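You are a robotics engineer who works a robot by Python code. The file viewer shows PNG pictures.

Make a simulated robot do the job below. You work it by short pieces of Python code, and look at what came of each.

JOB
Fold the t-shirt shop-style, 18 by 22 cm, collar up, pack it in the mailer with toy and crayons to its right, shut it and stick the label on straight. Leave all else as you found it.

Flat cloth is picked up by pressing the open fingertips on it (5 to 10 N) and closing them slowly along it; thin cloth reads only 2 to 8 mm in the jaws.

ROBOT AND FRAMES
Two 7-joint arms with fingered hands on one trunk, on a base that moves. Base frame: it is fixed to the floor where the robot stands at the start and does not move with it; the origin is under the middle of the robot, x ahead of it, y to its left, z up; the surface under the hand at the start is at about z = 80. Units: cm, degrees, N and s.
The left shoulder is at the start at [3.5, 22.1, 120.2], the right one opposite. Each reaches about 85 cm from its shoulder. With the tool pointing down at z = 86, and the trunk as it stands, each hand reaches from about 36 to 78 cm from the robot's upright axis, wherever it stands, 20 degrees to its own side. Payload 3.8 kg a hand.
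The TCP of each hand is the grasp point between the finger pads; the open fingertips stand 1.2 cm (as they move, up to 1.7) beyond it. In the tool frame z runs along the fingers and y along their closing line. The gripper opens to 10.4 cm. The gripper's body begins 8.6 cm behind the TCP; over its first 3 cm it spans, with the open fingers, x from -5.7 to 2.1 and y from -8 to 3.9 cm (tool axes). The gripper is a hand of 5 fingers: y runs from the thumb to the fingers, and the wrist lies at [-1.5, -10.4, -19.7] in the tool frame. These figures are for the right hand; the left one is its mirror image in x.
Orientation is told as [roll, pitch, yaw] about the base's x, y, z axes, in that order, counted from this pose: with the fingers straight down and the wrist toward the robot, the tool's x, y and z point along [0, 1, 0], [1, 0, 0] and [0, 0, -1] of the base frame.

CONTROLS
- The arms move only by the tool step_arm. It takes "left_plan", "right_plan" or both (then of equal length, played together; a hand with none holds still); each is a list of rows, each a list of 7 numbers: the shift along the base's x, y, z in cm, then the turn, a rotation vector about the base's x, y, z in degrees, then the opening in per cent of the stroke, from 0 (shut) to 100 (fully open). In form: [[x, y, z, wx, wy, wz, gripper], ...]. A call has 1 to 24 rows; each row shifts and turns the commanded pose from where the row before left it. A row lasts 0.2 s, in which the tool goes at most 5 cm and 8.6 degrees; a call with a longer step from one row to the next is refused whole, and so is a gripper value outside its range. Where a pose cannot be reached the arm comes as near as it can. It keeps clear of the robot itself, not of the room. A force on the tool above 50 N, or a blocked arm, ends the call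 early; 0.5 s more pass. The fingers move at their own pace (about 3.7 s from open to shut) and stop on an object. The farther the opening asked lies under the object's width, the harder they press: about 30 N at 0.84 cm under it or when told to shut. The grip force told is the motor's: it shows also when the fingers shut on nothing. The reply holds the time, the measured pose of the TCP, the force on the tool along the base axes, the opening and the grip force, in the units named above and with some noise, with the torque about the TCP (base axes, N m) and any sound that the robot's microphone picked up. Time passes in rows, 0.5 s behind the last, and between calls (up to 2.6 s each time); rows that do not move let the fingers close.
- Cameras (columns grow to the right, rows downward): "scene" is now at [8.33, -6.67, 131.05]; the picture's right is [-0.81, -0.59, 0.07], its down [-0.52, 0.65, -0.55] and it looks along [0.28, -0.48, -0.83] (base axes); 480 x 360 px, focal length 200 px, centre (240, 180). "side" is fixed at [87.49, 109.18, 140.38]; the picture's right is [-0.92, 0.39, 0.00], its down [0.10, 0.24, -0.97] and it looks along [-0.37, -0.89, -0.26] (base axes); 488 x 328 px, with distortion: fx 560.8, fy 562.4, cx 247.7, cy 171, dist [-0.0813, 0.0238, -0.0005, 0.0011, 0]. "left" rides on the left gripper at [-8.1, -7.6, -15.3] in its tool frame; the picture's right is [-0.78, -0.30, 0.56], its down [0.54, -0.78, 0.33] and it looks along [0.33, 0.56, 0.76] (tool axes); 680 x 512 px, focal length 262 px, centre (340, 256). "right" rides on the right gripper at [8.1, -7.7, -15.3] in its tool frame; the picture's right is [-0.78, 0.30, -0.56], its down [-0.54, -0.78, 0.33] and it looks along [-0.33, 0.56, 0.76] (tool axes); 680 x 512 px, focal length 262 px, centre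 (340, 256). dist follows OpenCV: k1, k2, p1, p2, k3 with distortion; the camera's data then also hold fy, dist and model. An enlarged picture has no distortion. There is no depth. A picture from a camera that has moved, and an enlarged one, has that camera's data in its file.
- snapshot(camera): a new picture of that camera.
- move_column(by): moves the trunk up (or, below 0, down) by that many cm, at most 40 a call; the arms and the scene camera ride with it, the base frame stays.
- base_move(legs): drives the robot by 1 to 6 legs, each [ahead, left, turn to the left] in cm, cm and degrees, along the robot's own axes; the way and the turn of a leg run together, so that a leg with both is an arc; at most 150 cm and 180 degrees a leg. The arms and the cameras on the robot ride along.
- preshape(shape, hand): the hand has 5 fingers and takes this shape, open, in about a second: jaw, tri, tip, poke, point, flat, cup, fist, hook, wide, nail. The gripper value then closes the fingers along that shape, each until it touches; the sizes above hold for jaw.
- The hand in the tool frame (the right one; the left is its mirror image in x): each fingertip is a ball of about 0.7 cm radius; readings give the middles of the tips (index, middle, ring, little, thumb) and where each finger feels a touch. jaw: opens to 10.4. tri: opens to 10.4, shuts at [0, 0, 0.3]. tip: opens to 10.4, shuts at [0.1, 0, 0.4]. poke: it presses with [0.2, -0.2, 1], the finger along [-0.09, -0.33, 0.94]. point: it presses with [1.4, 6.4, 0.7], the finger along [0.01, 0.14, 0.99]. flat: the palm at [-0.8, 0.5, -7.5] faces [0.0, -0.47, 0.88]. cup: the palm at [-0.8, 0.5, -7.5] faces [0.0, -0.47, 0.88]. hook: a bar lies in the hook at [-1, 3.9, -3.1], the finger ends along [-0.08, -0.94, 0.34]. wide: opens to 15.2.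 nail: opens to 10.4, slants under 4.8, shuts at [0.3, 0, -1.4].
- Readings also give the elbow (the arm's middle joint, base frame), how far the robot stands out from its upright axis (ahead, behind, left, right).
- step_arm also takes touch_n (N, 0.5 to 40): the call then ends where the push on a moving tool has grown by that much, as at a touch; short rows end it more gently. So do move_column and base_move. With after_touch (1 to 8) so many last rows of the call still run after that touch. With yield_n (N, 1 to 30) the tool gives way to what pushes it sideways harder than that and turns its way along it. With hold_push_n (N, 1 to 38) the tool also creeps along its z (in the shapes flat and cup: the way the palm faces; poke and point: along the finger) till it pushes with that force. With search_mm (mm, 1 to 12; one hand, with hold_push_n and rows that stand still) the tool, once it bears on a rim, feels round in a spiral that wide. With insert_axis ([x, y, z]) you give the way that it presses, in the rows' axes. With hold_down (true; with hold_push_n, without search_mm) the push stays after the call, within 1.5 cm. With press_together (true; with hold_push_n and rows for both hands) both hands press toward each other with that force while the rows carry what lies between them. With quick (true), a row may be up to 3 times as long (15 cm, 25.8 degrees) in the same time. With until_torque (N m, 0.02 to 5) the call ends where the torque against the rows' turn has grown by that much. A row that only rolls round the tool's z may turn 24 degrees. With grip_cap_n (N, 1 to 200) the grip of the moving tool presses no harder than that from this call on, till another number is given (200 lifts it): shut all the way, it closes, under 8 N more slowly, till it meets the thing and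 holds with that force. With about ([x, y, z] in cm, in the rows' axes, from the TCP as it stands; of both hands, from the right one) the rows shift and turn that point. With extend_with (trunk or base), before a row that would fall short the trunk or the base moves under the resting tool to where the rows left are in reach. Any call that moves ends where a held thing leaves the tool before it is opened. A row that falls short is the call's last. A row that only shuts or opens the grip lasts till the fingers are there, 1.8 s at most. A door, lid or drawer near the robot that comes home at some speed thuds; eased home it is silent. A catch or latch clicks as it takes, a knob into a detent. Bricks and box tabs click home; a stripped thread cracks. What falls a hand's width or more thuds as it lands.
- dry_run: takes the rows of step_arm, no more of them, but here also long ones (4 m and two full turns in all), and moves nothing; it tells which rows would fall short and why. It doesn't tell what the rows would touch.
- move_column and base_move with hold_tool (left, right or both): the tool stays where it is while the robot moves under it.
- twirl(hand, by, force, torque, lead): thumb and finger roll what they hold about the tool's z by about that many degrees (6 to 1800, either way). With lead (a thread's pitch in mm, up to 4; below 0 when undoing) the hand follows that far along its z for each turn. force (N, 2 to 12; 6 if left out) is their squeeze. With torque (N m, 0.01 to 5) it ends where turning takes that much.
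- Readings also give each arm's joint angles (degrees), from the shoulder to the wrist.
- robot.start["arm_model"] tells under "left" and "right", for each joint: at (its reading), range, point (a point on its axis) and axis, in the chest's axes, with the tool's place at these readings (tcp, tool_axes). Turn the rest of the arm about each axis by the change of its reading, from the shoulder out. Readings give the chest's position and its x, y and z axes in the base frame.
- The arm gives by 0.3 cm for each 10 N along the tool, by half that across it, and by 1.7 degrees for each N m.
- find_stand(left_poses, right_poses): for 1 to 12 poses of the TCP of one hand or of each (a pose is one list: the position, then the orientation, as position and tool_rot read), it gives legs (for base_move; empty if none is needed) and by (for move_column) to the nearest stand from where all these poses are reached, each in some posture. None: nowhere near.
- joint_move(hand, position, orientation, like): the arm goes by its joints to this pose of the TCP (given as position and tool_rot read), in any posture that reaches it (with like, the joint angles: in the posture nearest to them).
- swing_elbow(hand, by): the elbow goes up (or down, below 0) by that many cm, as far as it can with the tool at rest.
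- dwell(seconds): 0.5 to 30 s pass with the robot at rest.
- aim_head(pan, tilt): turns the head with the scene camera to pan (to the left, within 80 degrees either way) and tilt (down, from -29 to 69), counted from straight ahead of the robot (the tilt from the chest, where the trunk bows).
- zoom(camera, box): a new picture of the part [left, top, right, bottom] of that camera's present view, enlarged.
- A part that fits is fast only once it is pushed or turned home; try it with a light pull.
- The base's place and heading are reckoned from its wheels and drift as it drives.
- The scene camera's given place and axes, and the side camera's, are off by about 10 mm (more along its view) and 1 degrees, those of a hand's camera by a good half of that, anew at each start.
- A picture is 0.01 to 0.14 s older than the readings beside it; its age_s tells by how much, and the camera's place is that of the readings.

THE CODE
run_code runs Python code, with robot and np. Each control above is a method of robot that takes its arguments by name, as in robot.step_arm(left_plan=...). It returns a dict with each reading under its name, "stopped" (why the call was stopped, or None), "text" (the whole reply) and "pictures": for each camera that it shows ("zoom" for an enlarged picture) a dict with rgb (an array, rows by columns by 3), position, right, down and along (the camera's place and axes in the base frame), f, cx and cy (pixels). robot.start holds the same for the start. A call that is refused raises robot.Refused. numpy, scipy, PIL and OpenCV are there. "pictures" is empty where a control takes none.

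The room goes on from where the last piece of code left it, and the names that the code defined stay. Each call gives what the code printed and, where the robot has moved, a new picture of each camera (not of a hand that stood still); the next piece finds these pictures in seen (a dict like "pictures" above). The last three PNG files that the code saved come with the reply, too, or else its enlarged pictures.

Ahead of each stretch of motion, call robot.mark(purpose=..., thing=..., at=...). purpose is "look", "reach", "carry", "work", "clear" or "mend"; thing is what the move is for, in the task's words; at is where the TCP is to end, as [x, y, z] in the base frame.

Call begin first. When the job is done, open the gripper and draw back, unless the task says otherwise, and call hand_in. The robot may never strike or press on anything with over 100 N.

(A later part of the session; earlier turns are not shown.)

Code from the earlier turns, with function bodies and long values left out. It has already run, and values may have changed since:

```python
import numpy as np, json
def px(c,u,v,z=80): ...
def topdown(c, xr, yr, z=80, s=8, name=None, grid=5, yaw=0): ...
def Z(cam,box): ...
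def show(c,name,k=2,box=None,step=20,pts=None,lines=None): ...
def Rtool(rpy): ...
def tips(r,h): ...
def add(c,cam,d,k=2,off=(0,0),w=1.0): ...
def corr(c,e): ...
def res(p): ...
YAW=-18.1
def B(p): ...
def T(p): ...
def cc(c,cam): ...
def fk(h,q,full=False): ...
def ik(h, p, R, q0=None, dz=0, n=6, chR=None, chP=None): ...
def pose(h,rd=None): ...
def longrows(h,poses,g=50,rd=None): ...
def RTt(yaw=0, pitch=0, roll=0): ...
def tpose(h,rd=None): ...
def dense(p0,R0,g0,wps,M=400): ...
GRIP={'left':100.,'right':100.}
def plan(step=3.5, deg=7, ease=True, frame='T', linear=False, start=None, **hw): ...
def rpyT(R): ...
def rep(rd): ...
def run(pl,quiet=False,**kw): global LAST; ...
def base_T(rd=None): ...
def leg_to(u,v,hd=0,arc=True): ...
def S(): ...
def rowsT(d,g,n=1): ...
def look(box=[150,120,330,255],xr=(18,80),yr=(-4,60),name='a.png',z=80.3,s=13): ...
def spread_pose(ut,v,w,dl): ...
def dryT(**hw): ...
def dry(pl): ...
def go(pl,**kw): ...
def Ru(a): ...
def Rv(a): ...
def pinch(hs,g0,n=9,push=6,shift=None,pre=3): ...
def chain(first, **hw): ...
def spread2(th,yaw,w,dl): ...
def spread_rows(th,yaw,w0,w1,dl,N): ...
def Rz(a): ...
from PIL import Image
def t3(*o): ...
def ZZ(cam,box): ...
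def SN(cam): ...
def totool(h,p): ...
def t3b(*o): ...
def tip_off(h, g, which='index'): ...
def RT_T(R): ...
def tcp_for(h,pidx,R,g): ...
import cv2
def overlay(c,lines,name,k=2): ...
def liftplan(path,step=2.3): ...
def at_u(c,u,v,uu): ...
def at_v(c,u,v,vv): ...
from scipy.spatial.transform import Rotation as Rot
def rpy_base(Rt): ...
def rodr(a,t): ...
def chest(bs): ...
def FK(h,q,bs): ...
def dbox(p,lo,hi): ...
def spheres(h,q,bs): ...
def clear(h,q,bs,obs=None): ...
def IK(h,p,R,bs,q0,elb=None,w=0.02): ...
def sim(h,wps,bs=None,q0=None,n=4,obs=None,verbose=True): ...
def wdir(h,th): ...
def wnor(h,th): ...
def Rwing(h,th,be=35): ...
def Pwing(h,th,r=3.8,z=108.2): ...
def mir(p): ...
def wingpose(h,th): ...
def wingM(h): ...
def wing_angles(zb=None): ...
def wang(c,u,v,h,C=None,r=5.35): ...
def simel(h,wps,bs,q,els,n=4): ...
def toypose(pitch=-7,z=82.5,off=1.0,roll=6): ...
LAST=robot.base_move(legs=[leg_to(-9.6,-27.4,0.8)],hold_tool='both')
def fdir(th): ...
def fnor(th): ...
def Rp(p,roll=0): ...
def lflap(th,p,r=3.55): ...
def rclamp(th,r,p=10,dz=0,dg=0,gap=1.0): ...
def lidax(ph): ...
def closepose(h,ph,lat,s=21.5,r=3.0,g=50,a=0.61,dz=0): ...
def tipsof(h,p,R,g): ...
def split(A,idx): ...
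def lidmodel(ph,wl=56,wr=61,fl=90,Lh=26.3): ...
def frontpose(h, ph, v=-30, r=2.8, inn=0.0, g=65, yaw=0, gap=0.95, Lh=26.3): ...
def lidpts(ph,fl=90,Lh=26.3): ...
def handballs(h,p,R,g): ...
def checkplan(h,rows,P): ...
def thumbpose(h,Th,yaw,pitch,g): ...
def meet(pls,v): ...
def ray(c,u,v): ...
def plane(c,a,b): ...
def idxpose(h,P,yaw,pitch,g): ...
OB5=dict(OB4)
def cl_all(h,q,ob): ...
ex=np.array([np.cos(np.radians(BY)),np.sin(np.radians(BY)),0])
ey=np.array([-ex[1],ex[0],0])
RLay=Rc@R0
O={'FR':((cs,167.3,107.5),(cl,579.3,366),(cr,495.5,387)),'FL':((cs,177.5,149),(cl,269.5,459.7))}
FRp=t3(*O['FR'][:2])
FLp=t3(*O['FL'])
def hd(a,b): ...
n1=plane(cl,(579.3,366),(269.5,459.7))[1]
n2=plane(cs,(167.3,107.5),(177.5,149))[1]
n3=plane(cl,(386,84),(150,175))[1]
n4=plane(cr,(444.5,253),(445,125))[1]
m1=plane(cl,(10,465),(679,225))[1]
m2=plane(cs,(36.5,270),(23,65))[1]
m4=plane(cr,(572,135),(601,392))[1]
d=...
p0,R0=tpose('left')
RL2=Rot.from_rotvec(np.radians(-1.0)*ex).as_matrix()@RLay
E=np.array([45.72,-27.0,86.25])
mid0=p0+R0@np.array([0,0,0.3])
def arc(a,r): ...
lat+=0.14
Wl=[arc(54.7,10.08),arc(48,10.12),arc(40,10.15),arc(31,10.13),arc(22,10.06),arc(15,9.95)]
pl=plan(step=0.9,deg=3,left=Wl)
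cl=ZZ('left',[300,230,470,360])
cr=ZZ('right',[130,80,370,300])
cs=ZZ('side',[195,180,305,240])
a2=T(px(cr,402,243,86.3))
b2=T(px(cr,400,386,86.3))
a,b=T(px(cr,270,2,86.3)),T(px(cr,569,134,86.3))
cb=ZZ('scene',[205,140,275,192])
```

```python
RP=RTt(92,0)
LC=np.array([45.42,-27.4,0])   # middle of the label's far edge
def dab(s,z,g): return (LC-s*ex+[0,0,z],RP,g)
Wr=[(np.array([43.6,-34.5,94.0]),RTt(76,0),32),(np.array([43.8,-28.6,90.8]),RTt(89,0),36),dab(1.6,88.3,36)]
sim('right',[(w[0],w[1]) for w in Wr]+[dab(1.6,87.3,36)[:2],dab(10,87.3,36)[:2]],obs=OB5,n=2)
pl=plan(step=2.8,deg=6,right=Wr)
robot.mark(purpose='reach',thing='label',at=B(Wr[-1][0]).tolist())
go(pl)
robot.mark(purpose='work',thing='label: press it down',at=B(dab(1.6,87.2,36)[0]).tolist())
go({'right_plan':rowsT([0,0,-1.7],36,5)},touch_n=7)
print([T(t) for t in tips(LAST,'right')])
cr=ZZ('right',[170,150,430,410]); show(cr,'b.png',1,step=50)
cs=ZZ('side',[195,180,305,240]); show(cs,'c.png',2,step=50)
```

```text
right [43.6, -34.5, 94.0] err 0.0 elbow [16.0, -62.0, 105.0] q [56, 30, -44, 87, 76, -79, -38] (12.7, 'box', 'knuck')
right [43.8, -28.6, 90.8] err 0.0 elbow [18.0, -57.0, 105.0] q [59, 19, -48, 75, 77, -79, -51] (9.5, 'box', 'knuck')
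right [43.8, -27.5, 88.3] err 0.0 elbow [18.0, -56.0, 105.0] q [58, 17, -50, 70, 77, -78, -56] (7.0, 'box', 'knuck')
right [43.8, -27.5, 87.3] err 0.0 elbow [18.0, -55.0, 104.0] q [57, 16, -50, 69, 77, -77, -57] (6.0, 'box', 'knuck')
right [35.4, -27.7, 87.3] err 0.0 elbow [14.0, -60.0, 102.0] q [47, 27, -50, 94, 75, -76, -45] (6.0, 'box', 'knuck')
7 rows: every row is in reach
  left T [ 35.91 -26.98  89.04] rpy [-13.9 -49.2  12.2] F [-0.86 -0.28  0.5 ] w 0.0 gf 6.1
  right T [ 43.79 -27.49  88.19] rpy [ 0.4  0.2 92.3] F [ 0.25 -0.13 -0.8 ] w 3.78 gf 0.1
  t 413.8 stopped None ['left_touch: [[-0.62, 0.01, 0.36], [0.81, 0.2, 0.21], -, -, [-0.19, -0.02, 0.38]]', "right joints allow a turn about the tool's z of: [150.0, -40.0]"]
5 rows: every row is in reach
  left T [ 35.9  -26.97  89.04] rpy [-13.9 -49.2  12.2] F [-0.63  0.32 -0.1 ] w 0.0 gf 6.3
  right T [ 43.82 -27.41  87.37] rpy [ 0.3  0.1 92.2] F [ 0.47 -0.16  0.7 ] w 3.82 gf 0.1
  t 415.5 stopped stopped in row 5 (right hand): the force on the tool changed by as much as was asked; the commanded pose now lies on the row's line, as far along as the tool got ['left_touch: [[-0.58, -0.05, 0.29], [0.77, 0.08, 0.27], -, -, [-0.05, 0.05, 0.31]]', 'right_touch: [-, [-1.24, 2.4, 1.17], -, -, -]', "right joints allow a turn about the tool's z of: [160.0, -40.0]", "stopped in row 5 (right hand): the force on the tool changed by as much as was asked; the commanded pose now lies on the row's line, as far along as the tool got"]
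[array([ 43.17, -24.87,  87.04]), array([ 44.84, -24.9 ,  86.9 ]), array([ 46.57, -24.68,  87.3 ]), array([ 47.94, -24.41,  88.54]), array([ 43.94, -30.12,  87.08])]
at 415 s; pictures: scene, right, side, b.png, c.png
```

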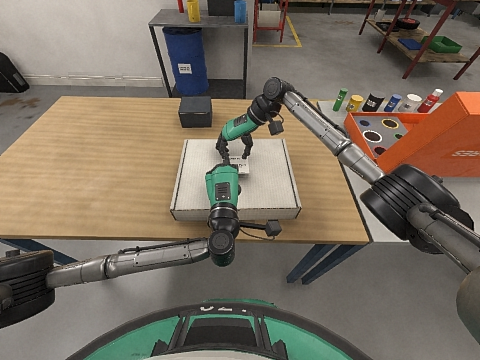

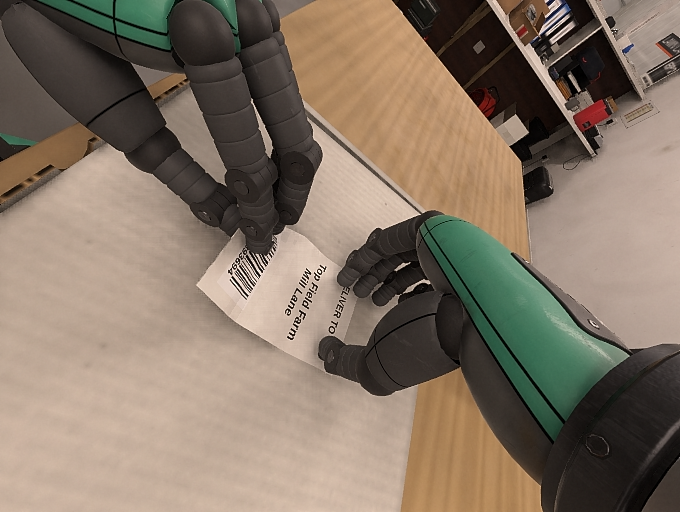

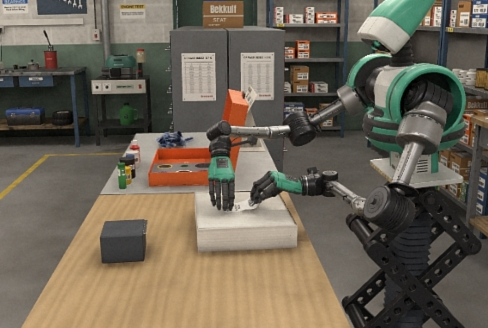

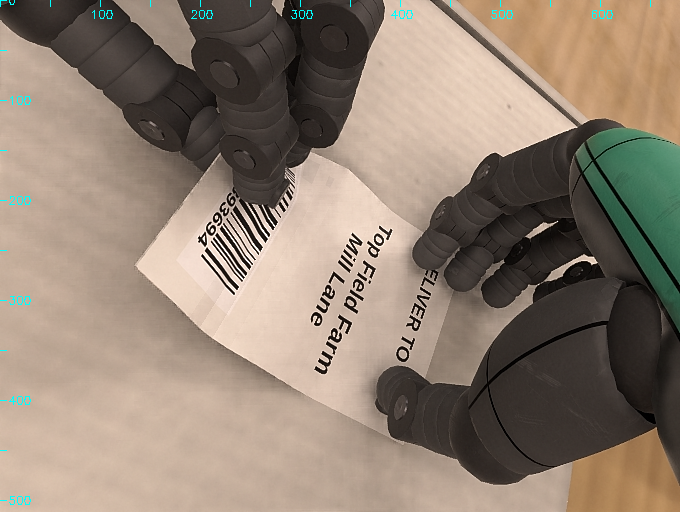

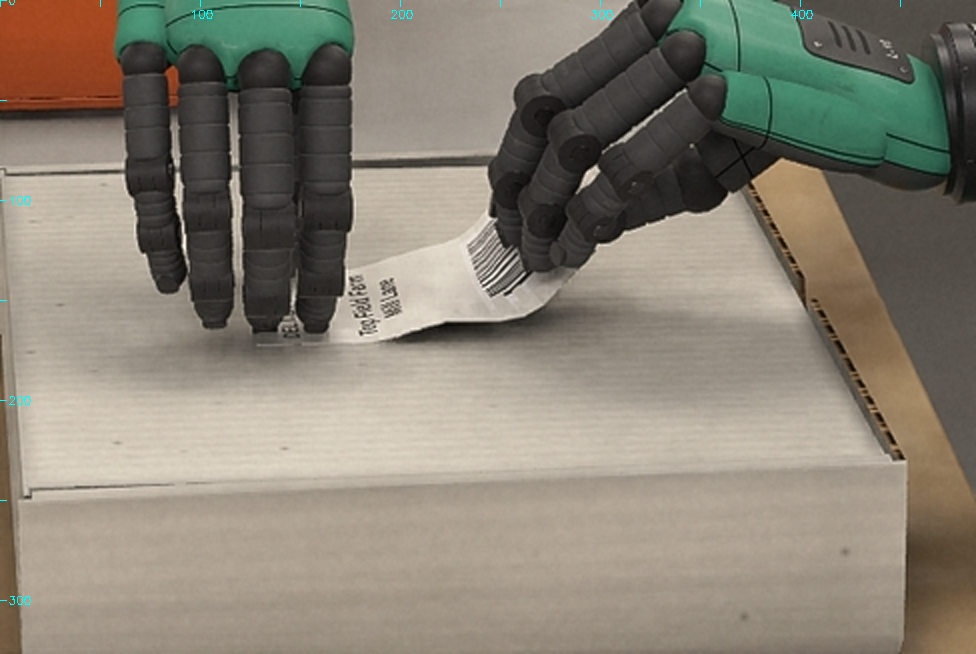

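```python
pL,RL=tpose('left'); pR,RR=tpose('right')
RP=Rot.from_rotvec(np.radians(1.1*ex-3.5*ey)).as_matrix()@RTt(92,0)
a=plan(step=0.2,deg=2,ease=False,right=[(np.array([pR[0],pR[1],87.02]),RP,36)])['right_plan']
Wl=[(pL+[-1.6,-0.05,0.05],RL,20),(pL+[-3.6,0.1,0.5],RL,24),(pL+[-4.3,2.0,3.0],RTt(-4,-48,0) if False else Rot.from_euler('z',-4,degrees=True).as_matrix()@RL,30)]
b=plan(step=1.1,deg=5,left=Wl)['left_plan']
for r in b: r[6]=max(r[6],19)
lrows=[[0,0,0,0,0,0,0]]*len(a)+[[0,0,0,0,0,0,18]]+b
rrows=a+[[0,0,0,0,0,0,36]]*(len(lrows)-len(a))
print(np.array(lrows),np.array(a))
robot.mark(purpose='clear',thing='label',at=B(Wl[-1][0]).tolist())
go({'left_plan':lrows,'right_plan':rrows})
cr=ZZ('right',[170,150,430,410]); show(cr,'b.png',2,step=50)
cs=ZZ('side',[195,180,305,240]); show(cs,'c.png',2,step=50)
```

```text
[[ 0.    0.    0.    0.    0.    0.    0.  ]
 [ 0.    0.    0.    0.    0.    0.    0.  ]
 [ 0.    0.    0.    0.    0.    0.   18.  ]
 [-0.48  0.13  0.01  0.    0.    0.   19.  ]
 [-0.94  0.28  0.04  0.    0.    0.   19.  ]
 [-1.02  0.37  0.12  0.    0.    0.   21.66]
 [-0.86  0.38  0.26  0.    0.    0.   23.57]
 [-0.28  0.33  0.42  0.   -0.   -0.95 25.42]
 [-0.09  0.58  0.7  -0.    0.   -1.22 27.25]
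 [ 0.09  0.76  0.93  0.   -0.   -1.22 29.08]
 [ 0.12  0.42  0.53 -0.    0.   -0.61 30.  ]] [[ 0.    0.   -0.17  0.05 -1.99 -0.1  36.  ]
 [ 0.    0.   -0.17  0.05 -1.99 -0.1  36.  ]]
11 rows: every row is in reach
  left T [ 31.57 -24.96  92.04] rpy [-14.  -49.3   8.2] F [-0.51 -0.06 -0.4 ] w 3.17 gf 0.1
  right T [ 43.77 -27.43  87.46] rpy [-3.9 -0.8 92.2] F [-1.13  0.89  6.9 ] w 3.83 gf 0.0
  t 419.5 stopped None ['right_touch: [-, -, -, -, [0.44, -2.95, 1.21]]', "left joints allow a turn about the tool's z of: [80.0, -110.0]", "right joints allow a turn about the tool's z of: [160.0, -50.0]"]
at 420 s; pictures: scene, right, left, side, b.png, c.png
```

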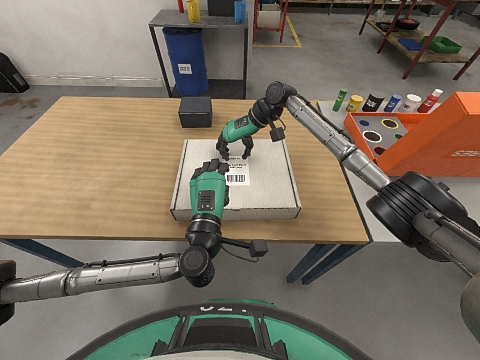

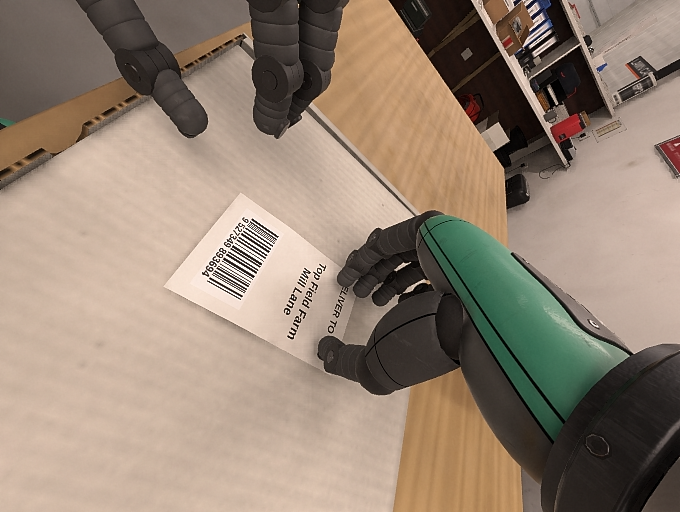

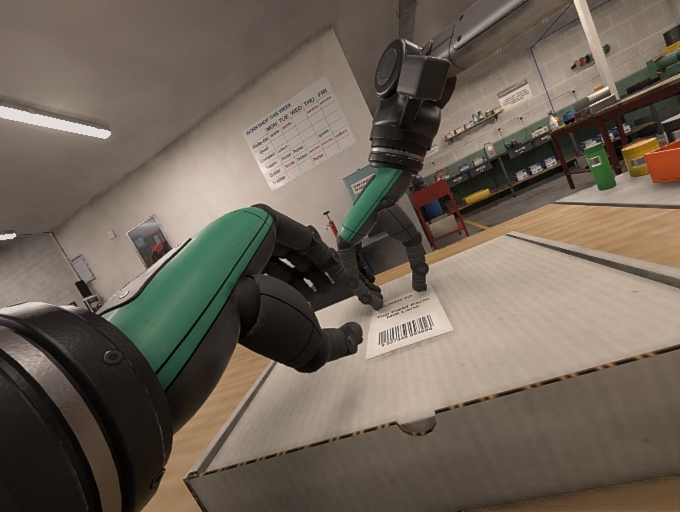

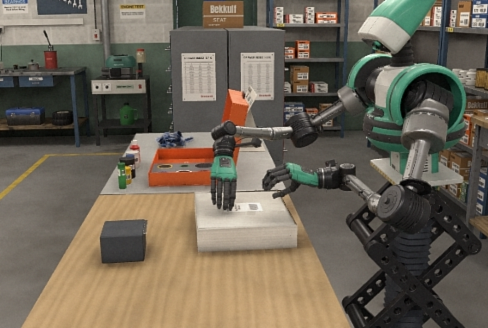

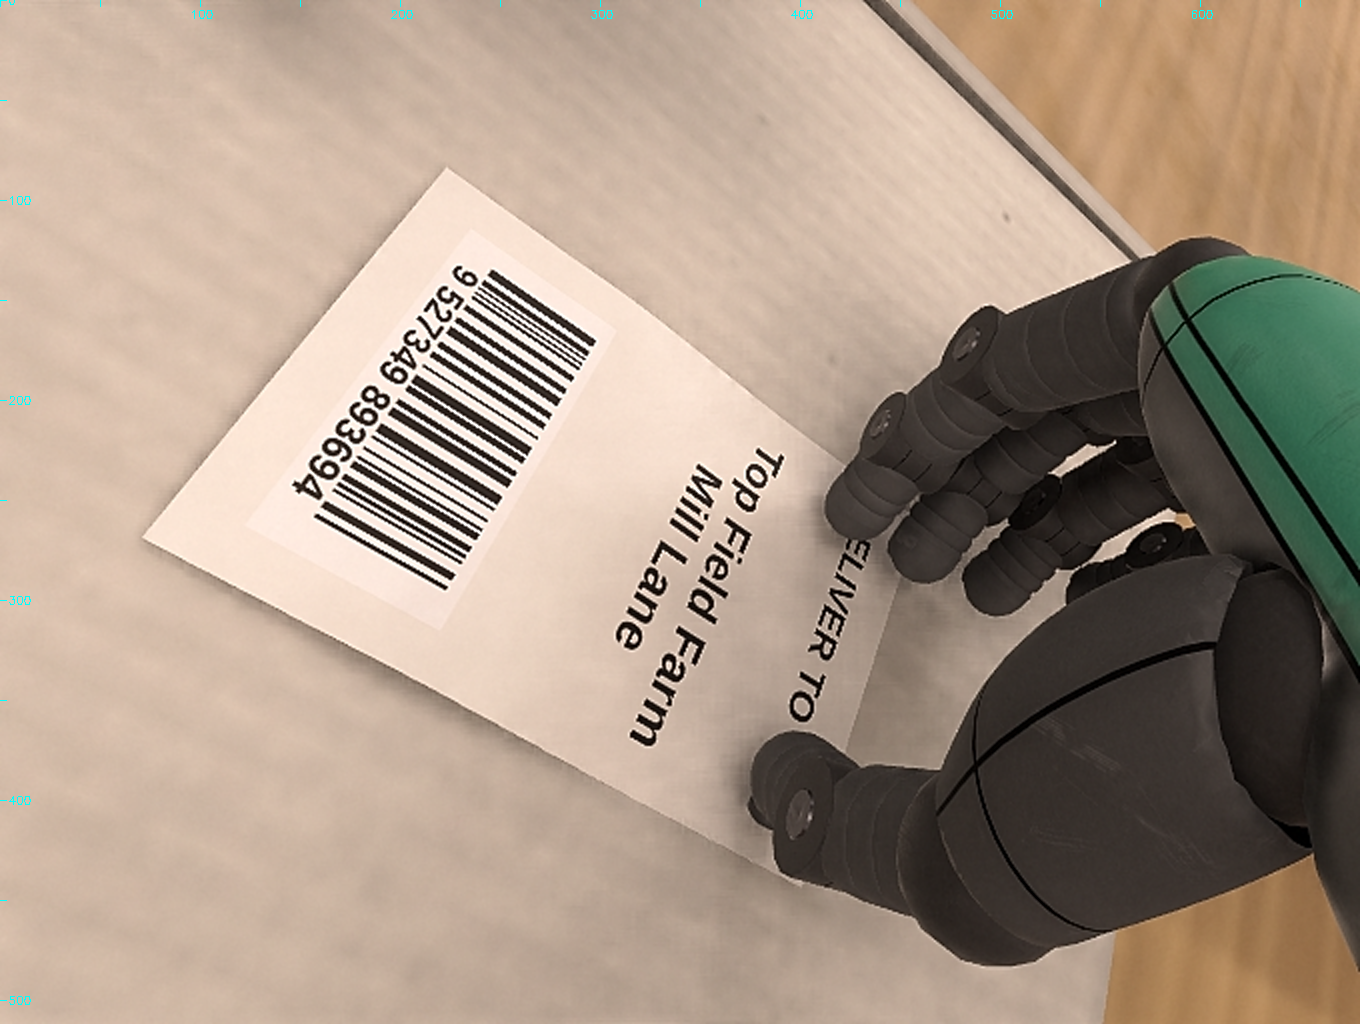

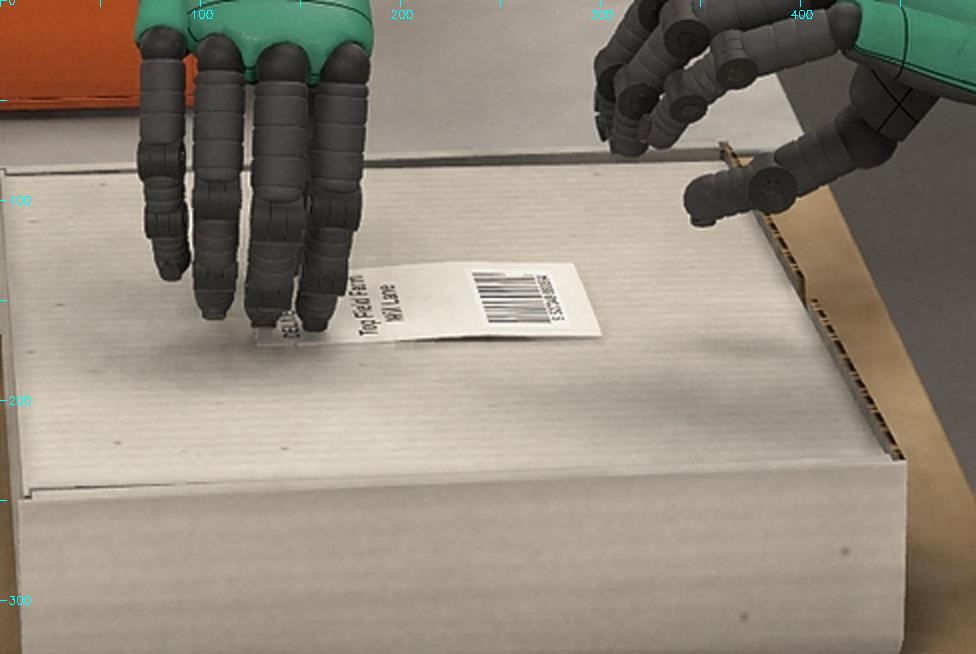

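```python
rep(LAST); print(GRIP); print([T(t) for t in tips(LAST,'right')])
cr=ZZ('right',[170,150,430,410])
NL,NR=T(px(cr,223.5,83.5,86.15)),T(px(cr,71.3,269,86.15)); print('near corners',NL,NR,hd(NL,NR))
pL,RL=tpose('left')
Wl=[(np.array([33.0,-20.5,95.5]),RTt(-14,-47),45),(np.array([35.5,-11,99.0]),RTt(-40,-42),70),(np.array([33,1,102.0]),RTt(-50,-35),100)]
sim('left',[(w[0],w[1]) for w in Wl],obs=OB5,n=4)
plL=plan(step=3.2,deg=7,left=Wl); print(np.array(plL['left_plan'])); print(dry(plL))
```

```text
left T [ 31.57 -24.96  92.04] rpy [-14.  -49.3   8.2] F [-0.51 -0.06 -0.4 ] w 3.17 gf 0.1
  right T [ 43.77 -27.43  87.46] rpy [-3.9 -0.8 92.2] F [-1.13  0.89  6.9 ] w 3.83 gf 0.0
  t 419.5 stopped None ['right_touch: [-, -, -, -, [0.44, -2.95, 1.21]]', "left joints allow a turn about the tool's z of: [80.0, -110.0]", "right joints allow a turn about the tool's z of: [160.0, -50.0]"]
{'left': 30.0, 'right': 36}
[array([ 43.14, -24.88,  87.13]), array([ 44.82, -24.91,  87.11]), array([ 46.52, -24.69,  87.64]), array([ 47.79, -24.45,  88.98]), array([ 43.91, -30.13,  87.13])]
near corners [ 33.95 -23.97  86.15] [ 34.17 -31.46  86.15] 1.7
left [33.0, -20.5, 95.5] err 0.0 elbow [5.0, 18.0, 105.0] q [37, 57, -78, 139, 137, 65, -90] (8.4, 'box', 'hand')
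left [35.5, -11.0, 99.0] err 0.0 elbow [-3.0, 24.0, 118.0] q [45, 89, -67, 132, 110, 11, -38] (11.7, 'box', 'hand')
left [33.0, 1.0, 102.0] err 0.0 elbow [-4.0, 22.0, 133.0] q [9, 118, -37, 121, 39, 36, 46] (18.2, 'box', 'knuck')
[[  0.61   0.8    0.9    2.18  -0.28  -2.68  33.42]
 [  1.25   1.71   1.64   4.36  -0.55  -5.35  40.27]
 [  1.31   1.87   1.28   3.28  -0.14  -5.81  47.03]
 [  1.52   1.97   1.02   0.93   0.93  -6.8   53.57]
 [  1.55   2.1    0.88   0.93   0.93  -6.8   60.11]
 [  1.33   2.31   0.82   0.93   0.93  -6.8   66.65]
 [  0.89   2.58   0.82   1.24   0.88  -4.71  73.67]
 [  0.6    2.82   0.79   1.57   0.8   -2.5   81.19]
 [  0.35   3.06   0.76   1.57   0.8   -2.5   88.71]
 [  0.08   3.29   0.71   1.57   0.8   -2.5   96.24]
 [ -0.06   1.73   0.34   0.78   0.4   -1.25 100.  ]]
11 rows: every row is in reach
True
at 420 s; pictures: scene, side, 647_zoom.png
```

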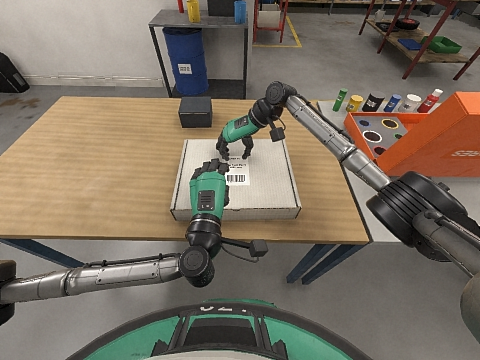

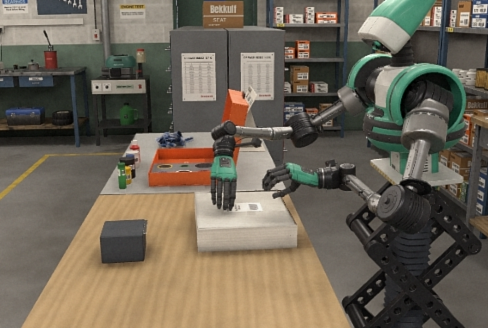

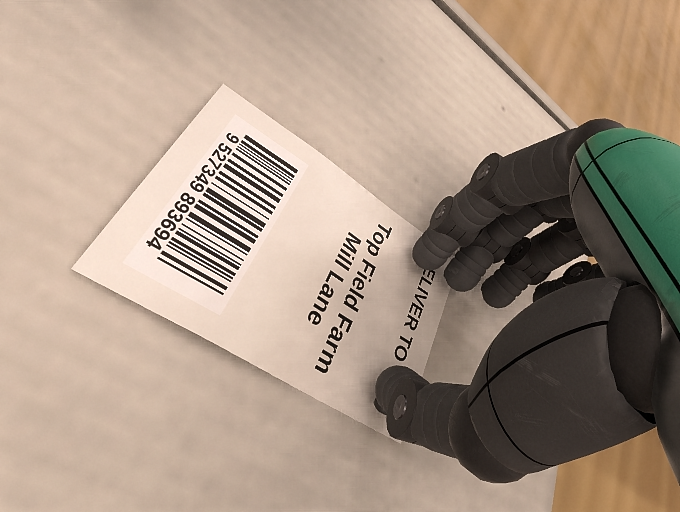

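```python
Wl=[(np.array([33.3,-20.5,95.3]),RTt(-9,-47),45),(np.array([37.8,-11,98.3]),RTt(-25,-44),70),(np.array([40.5,-1,100.5]),RTt(-33,-42),95)]
sim('left',[(w[0],w[1]) for w in Wl],obs=OB5,n=4)
lrows=plan(step=3.2,deg=7,left=Wl)['left_plan']
RP=Rot.from_rotvec(np.radians(0.55*ex-2.2*ey)).as_matrix()@RTt(92,0)
rrows=plan(step=0.9,deg=3,right=[dab(1.8,88.2,32),dab(3.4,88.6,22),dab(4.7,88.1,16),dab(4.8,87.0,16)])['right_plan']
n=max(len(lrows),len(rrows)+2)
lrows+=[[0,0,0,0,0,0,100]]*(n-len(lrows)); rrows+=[[0,0,0,0,0,0,16]]*(n-len(rrows))
print(np.array(rrows))
robot.mark(purpose='work',thing='label: press it down',at=B(dab(4.8,87.3,16)[0]).tolist())
go({'left_plan':lrows,'right_plan':rrows})
print([T(t) for t in tips(LAST,'right')])
cs=ZZ('side',[215,190,285,230]); show(cs,'c.png',2,step=50)
```

```text
left [33.3, -20.5, 95.3] err 0.0 elbow [5.0, 16.0, 103.0] q [35, 53, -78, 137, 136, 72, -92] (8.3, 'box', 'hand')
left [37.8, -11.0, 98.3] err 0.0 elbow [-1.0, 23.0, 116.0] q [43, 82, -69, 135, 144, 31, -73] (11.3, 'box', 'hand')
left [40.5, -1.0, 100.5] err 0.0 elbow [-4.0, 24.0, 121.0] q [39, 94, -58, 121, 65, 11, 15] (16.1, 'box', 'hand')
[[-0.06 -0.    0.48  0.12  0.92 -0.09 33.84]
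 [-0.38  0.09  0.44  0.1   0.78 -0.08 29.15]
 [-0.88  0.26  0.2   0.    0.    0.   24.2 ]
 [-0.86  0.25 -0.05  0.    0.    0.   20.04]
 [-0.73  0.21 -0.36  0.    0.    0.   16.52]
 [-0.11  0.03 -0.67  0.    0.    0.   16.  ]
 [-0.01  0.   -0.5   0.    0.    0.   16.  ]
 [ 0.    0.    0.    0.    0.    0.   16.  ]
 [ 0.    0.    0.    0.    0.    0.   16.  ]
 [ 0.    0.    0.    0.    0.    0.   16.  ]]
10 rows: every row is in reach
  left T [ 40.51  -0.93 100.48] rpy [ -0.  -41.8 -33. ] F [-0.13  0.06 -0.7 ] w 9.91 gf 0.1
  right T [ 40.71 -27.53  87.37] rpy [-2.3 -0.6 92.1] F [-0.54  0.03 14.9 ] w 1.73 gf 0.1
  t 422.1 stopped None ['right_touch: [[1.08, 1.72, 1.22], -, -, -, [0.37, -1.84, 1.24]]', "left joints allow a turn about the tool's z of: [0.0, 0.0]", "right joints allow a turn about the tool's z of: [150.0, -80.0]"]
[array([ 39.96, -25.87,  86.99]), array([ 41.77, -25.94,  87.  ]), array([ 43.49, -25.78,  87.39]), array([ 44.8 , -25.59,  88.75]), array([ 40.75, -29.06,  87.02])]
at 422 s; pictures: scene, right, left, side, c.png
```

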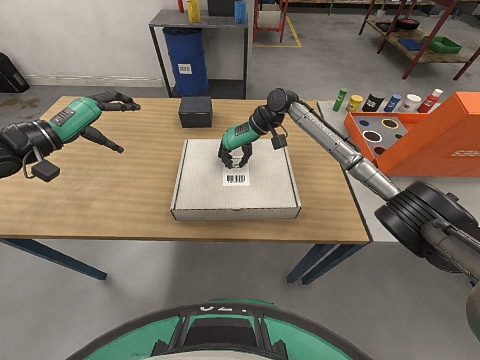

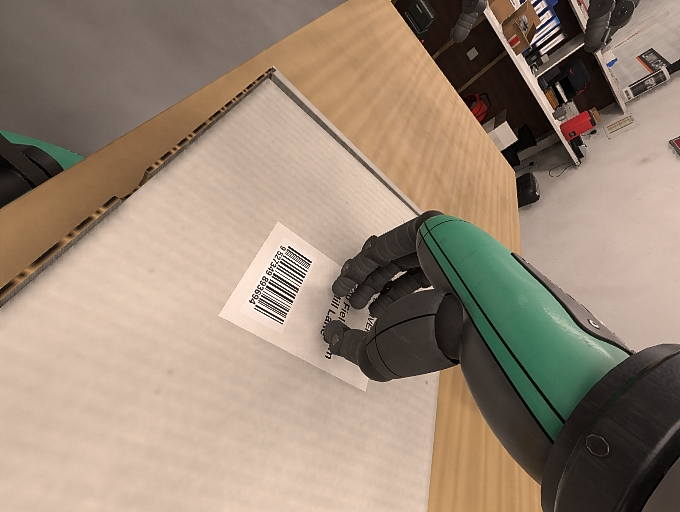

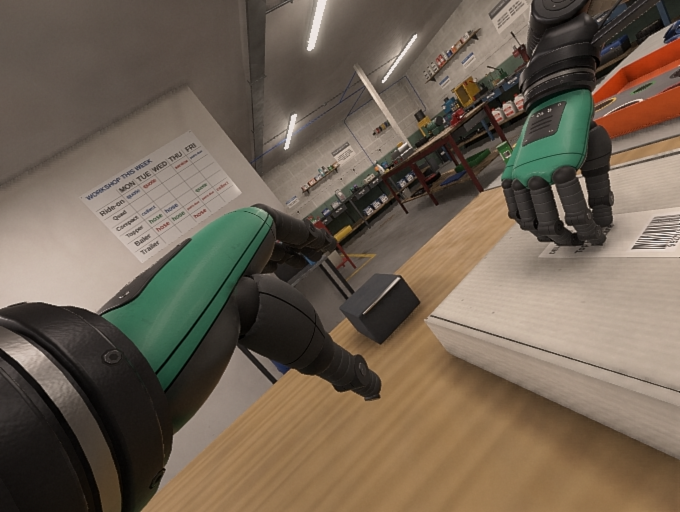

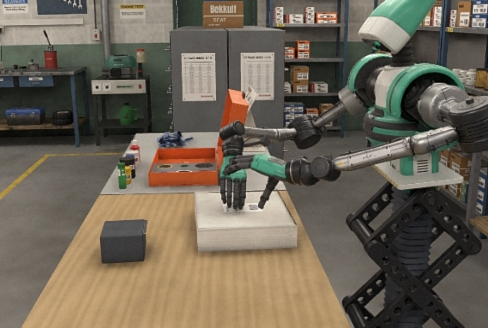

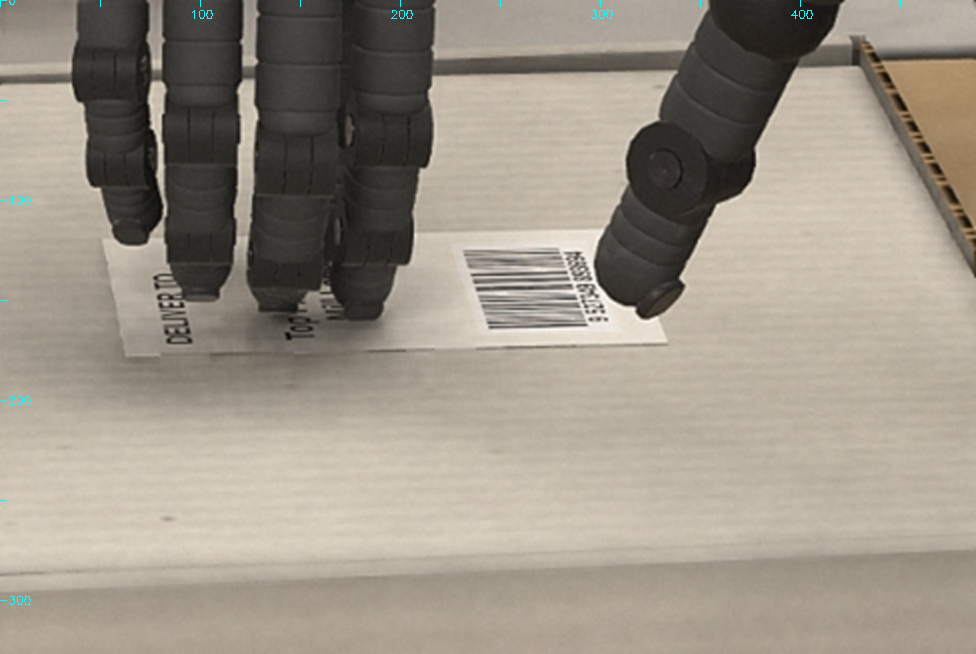

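```python
pR,RR=tpose('right')
st1=dab(7.6,87.1,26)
r1=plan(step=0.9,deg=3,right=[dab(5.0,88.1,18),dab(6.3,88.45,24),dab(7.5,88.0,26),st1])['right_plan']+[[0,0,0,0,0,0,26]]*2
GR=GRIP['right']; GRIP['right']=26
st2=dab(9.9,87.05,36)
r2=plan(step=0.9,deg=3,start={'right':st1[:2]},right=[dab(7.8,88.1,28),dab(8.8,88.4,34),dab(9.8,88.0,36),st2])['right_plan']+[[0,0,0,0,0,0,36]]*2
GRIP['right']=GR
# rows add to the commanded pose, which lies deeper than the measured one while pressing
off=pR[2]-87.0; print('off',off)
r1[0][2]=round(r1[0][2]+off,3)
print(np.array(r1),np.array(r2), 87.0+np.sum(np.array(r1)[:,2]))
robot.mark(purpose='work',thing='label: press it down',at=B(st2[0]).tolist())
go({'right_plan':r1+r2})
print([T(t) for t in tips(LAST,'right')])
cs=ZZ('side',[215,190,285,230]); show(cs,'c.png',2,step=50)
```

```text
off 0.37000000000000455
[[-0.12  0.01  0.85 -0.01  0.06 -0.05 17.1 ]
 [-0.55  0.14  0.45 -0.01  0.05 -0.04 20.28]
 [-0.89  0.26  0.15  0.    0.    0.   24.04]
 [-0.91  0.26 -0.25  0.    0.    0.   25.39]
 [-0.28  0.08 -0.59  0.    0.    0.   26.  ]
 [-0.03  0.01 -0.51  0.    0.    0.   26.  ]
 [ 0.    0.    0.    0.    0.    0.   26.  ]
 [ 0.    0.    0.    0.    0.    0.   26.  ]] [[-0.04  0.01  0.51  0.    0.    0.   26.8 ]
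 [-0.27  0.08  0.59  0.    0.    0.   29.2 ]
 [-0.83  0.24  0.21  0.    0.    0.   33.91]
 [-0.84  0.24 -0.25  0.    0.    0.   35.49]
 [-0.21  0.06 -0.61  0.    0.    0.   36.  ]
 [-0.02  0.01 -0.49  0.    0.    0.   36.  ]
 [ 0.    0.    0.    0.    0.    0.   36.  ]
 [ 0.    0.    0.    0.    0.    0.   36.  ]] 87.101
16 rows: every row is in reach
  left T [ 40.5   -1.   100.48] rpy [ -0.1 -41.9 -33. ] F [ 0.06  0.13 -0.9 ] w 9.79 gf 0.1
  right T [ 35.5  -27.84  87.3 ] rpy [-2.3 -0.3 92. ] F [-0.42 -0.98 15.2 ] w 3.78 gf 0.1
  t 425.4 stopped None ['right_touch: [[1.02, 2.63, 1.18], -, -, -, [0.27, -3.07, 1.27]]', "right joints allow a turn about the tool's z of: [140.0, -140.0]"]
[array([ 34.85, -25.42,  86.95]), array([ 36.44, -25.17,  86.96]), array([ 38.22, -25.07,  87.39]), array([ 39.54, -24.98,  88.67]), array([ 35.69, -30.56,  87.01])]
at 425 s; pictures: scene, right, side, c.png
```

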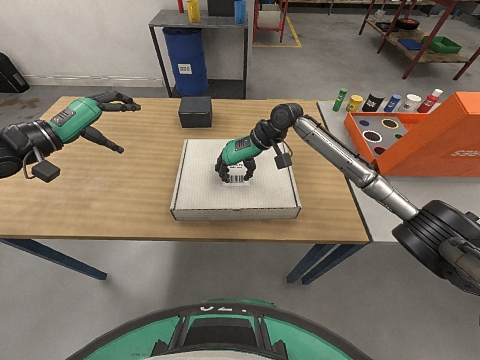

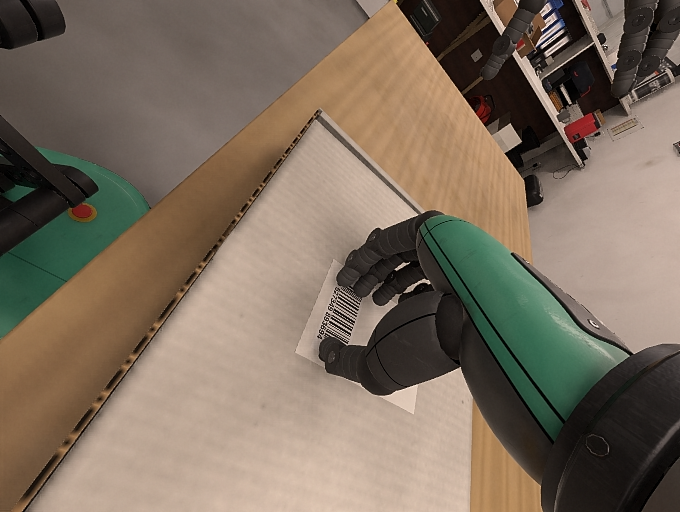

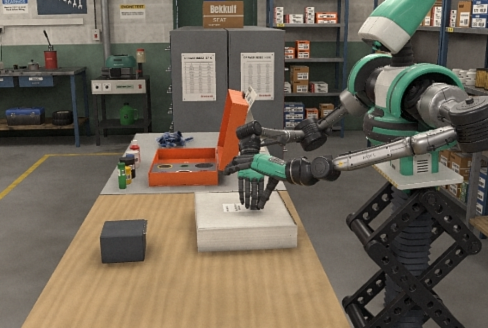

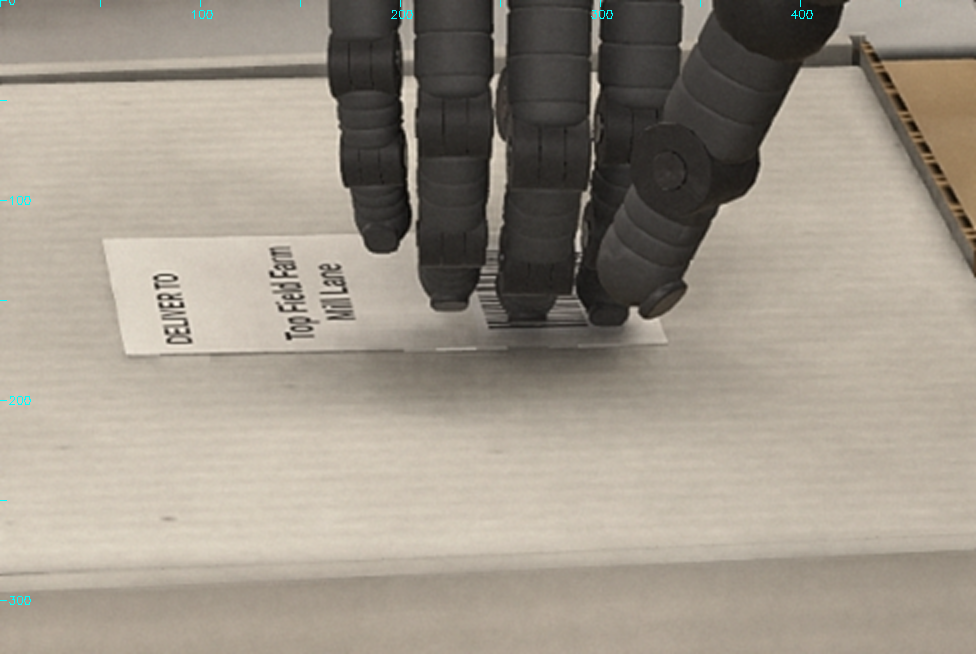

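```python
pR,RR=tpose('right')
Wr=[(pR+[0,-0.1,2.0],RR,40),(np.array([36.0,-32,95.5]),RTt(80,-2),62),(np.array([38,-42,101.5]),RTt(60,-5),95)]
sim('right',[(w[0],w[1]) for w in Wr],obs=OB5,n=4)
rows=plan(step=3.0,deg=6,right=Wr)['right_plan']; rows[0][2]+=0.25
rows+=[[0,0,0,0,0,0,100]]
robot.mark(purpose='clear',thing='mailer',at=B(Wr[-1][0]).tolist())
go({'right_plan':rows})
cb=ZZ('scene',[160,125,312,230]); show(cb,'a.png',2,step=0)
cs=ZZ('side',[190,180,305,258]); show(cs,'b.png',2,step=0)
topdown(cb,(22,58),(-48,-7),86.2,22,'c.png',5,yaw=YAW)
```

```text
right [35.5, -27.9, 89.3] err 0.0 elbow [14.0, -61.0, 102.0] q [47, 28, -49, 98, 74, -77, -44] (6.6, 'box', 'knuck')
right [36.0, -32.0, 95.5] err 0.0 elbow [13.0, -64.0, 103.0] q [48, 34, -41, 106, 76, -80, -30] (9.6, 'box', 'knuck')
right [38.0, -42.0, 101.5] err 0.0 elbow [9.0, -70.0, 106.0] q [44, 48, -28, 113, 79, -78, -18] (12.6, 'tlid3', 'fore')
10 rows: every row is in reach
  left T [ 40.6   -1.02 100.46] rpy [ -0.1 -41.8 -32.9] F [-0.22  0.03 -0.7 ] w 9.79 gf 0.2
  right T [ 38.01 -42.05 100.94] rpy [ 0.5 -5.3 59.9] F [-0.03  0.1  -0.5 ] w 10.26 gf 0.0
  t 428.0 stopped None ["right joints allow a turn about the tool's z of: [170.0, -160.0]"]
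at 428 s; pictures: scene, right, side, a.png, b.png, c.png
```

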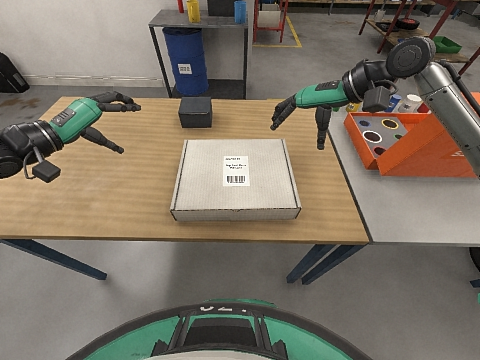

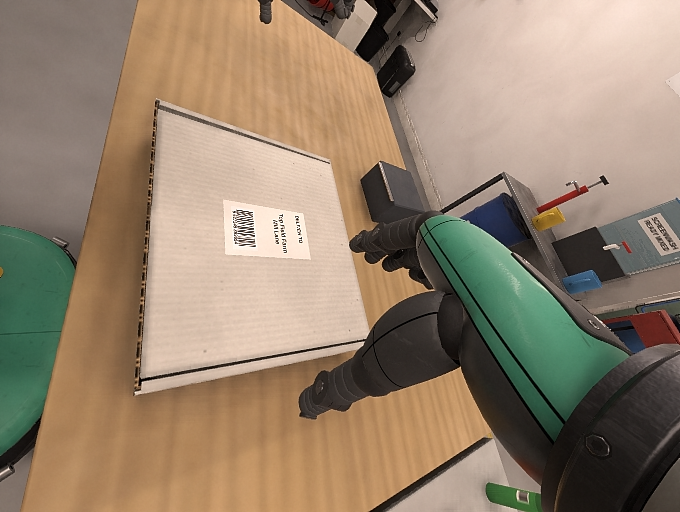

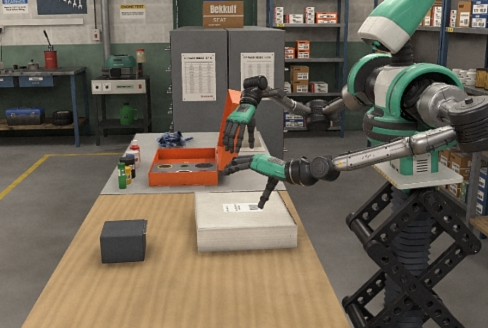

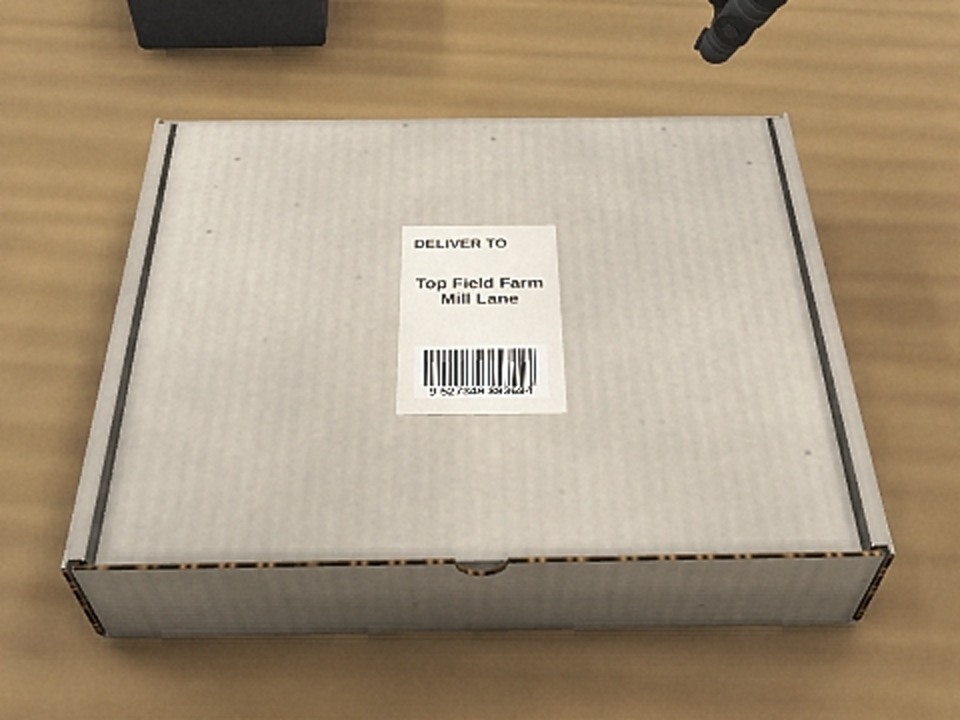

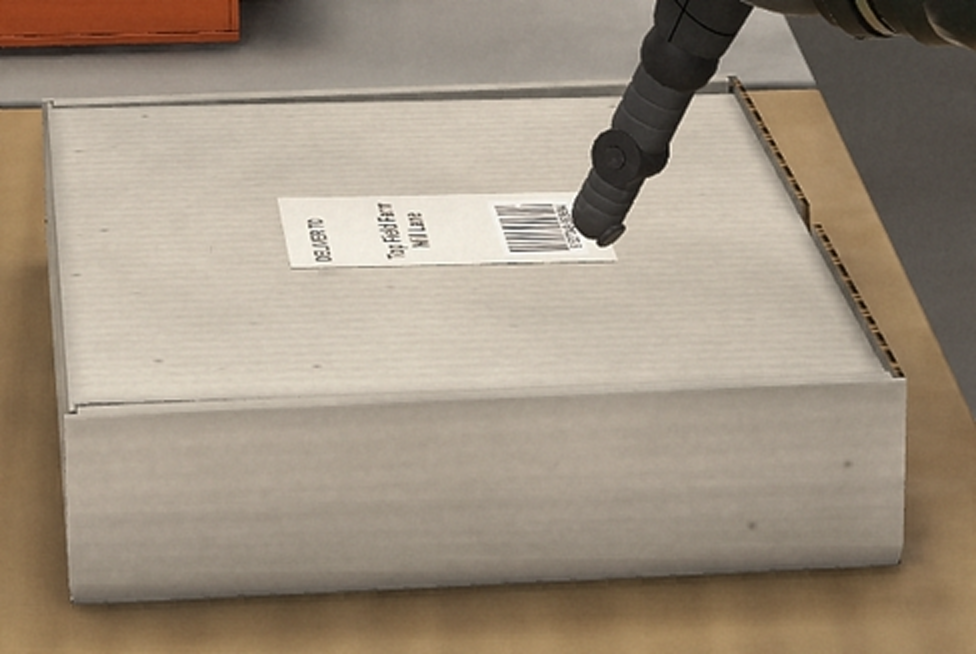

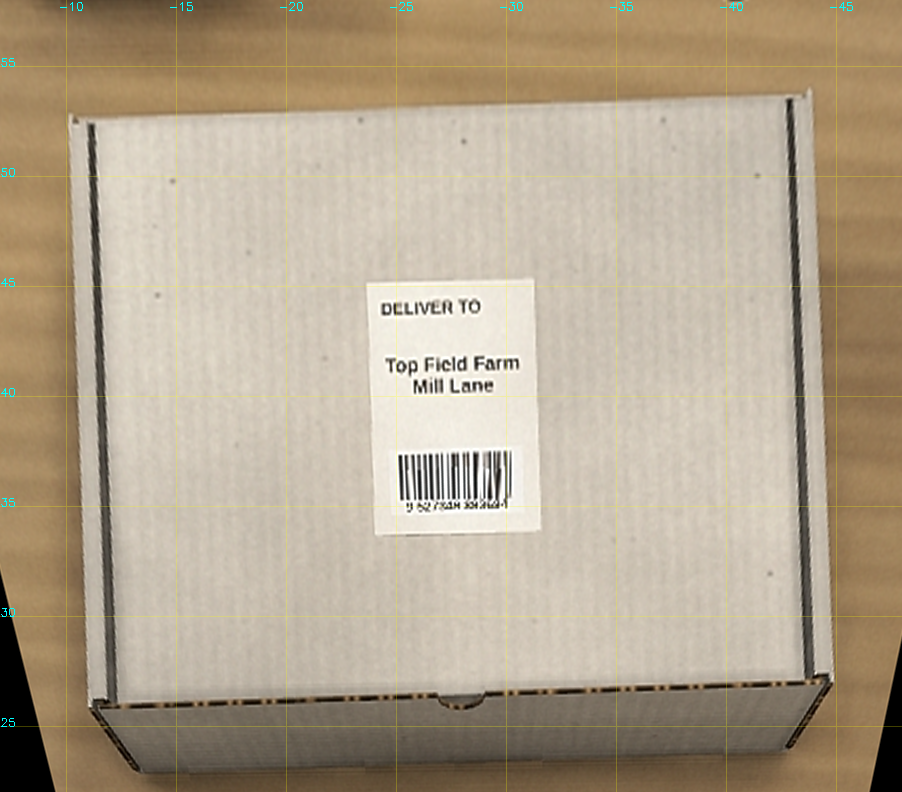

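```python
Lc={'FL':(200.7,112.7),'FR':(277.5,112.7),'NR':(283.3,206),'NL':(198.2,207.2)}
Lp={k:T(px(cb,*v,86.15)) for k,v in Lc.items()}
Kc={'FL':(77.3,59.5),'FR':(394,57.5),'NR':(447.5,276),'NL':(31,284)}
Kp={k:T(px(cb,*v,86.2)) for k,v in Kc.items()}
def head(P):
    a=(P['FL']+P['FR'])-(P['NL']+P['NR']); return round(float(np.degrees(np.arctan2(a[1],a[0]))),2),np.mean(list(P.values()),0)
print('label',head(Lp),'mailer',head(Kp))
a=robot.start['pictures']['side']['rgb']; b=robot.snapshot(camera='side')['pictures']['side']['rgb']
im=np.vstack([a,b]); Image.fromarray(cv2.resize(im,None,fx=2,fy=2,interpolation=cv2.INTER_CUBIC)).save('a.png')
cr=ZZ('right',[205,180,330,280]); show(cr,'b.png',1,step=0)
```

```text
label (1.94, array([ 39.54, -27.65,  86.15])) mailer (2.12, array([ 39.83, -27.51,  86.2 ]))
at 428 s; pictures: a.png, b.png
```

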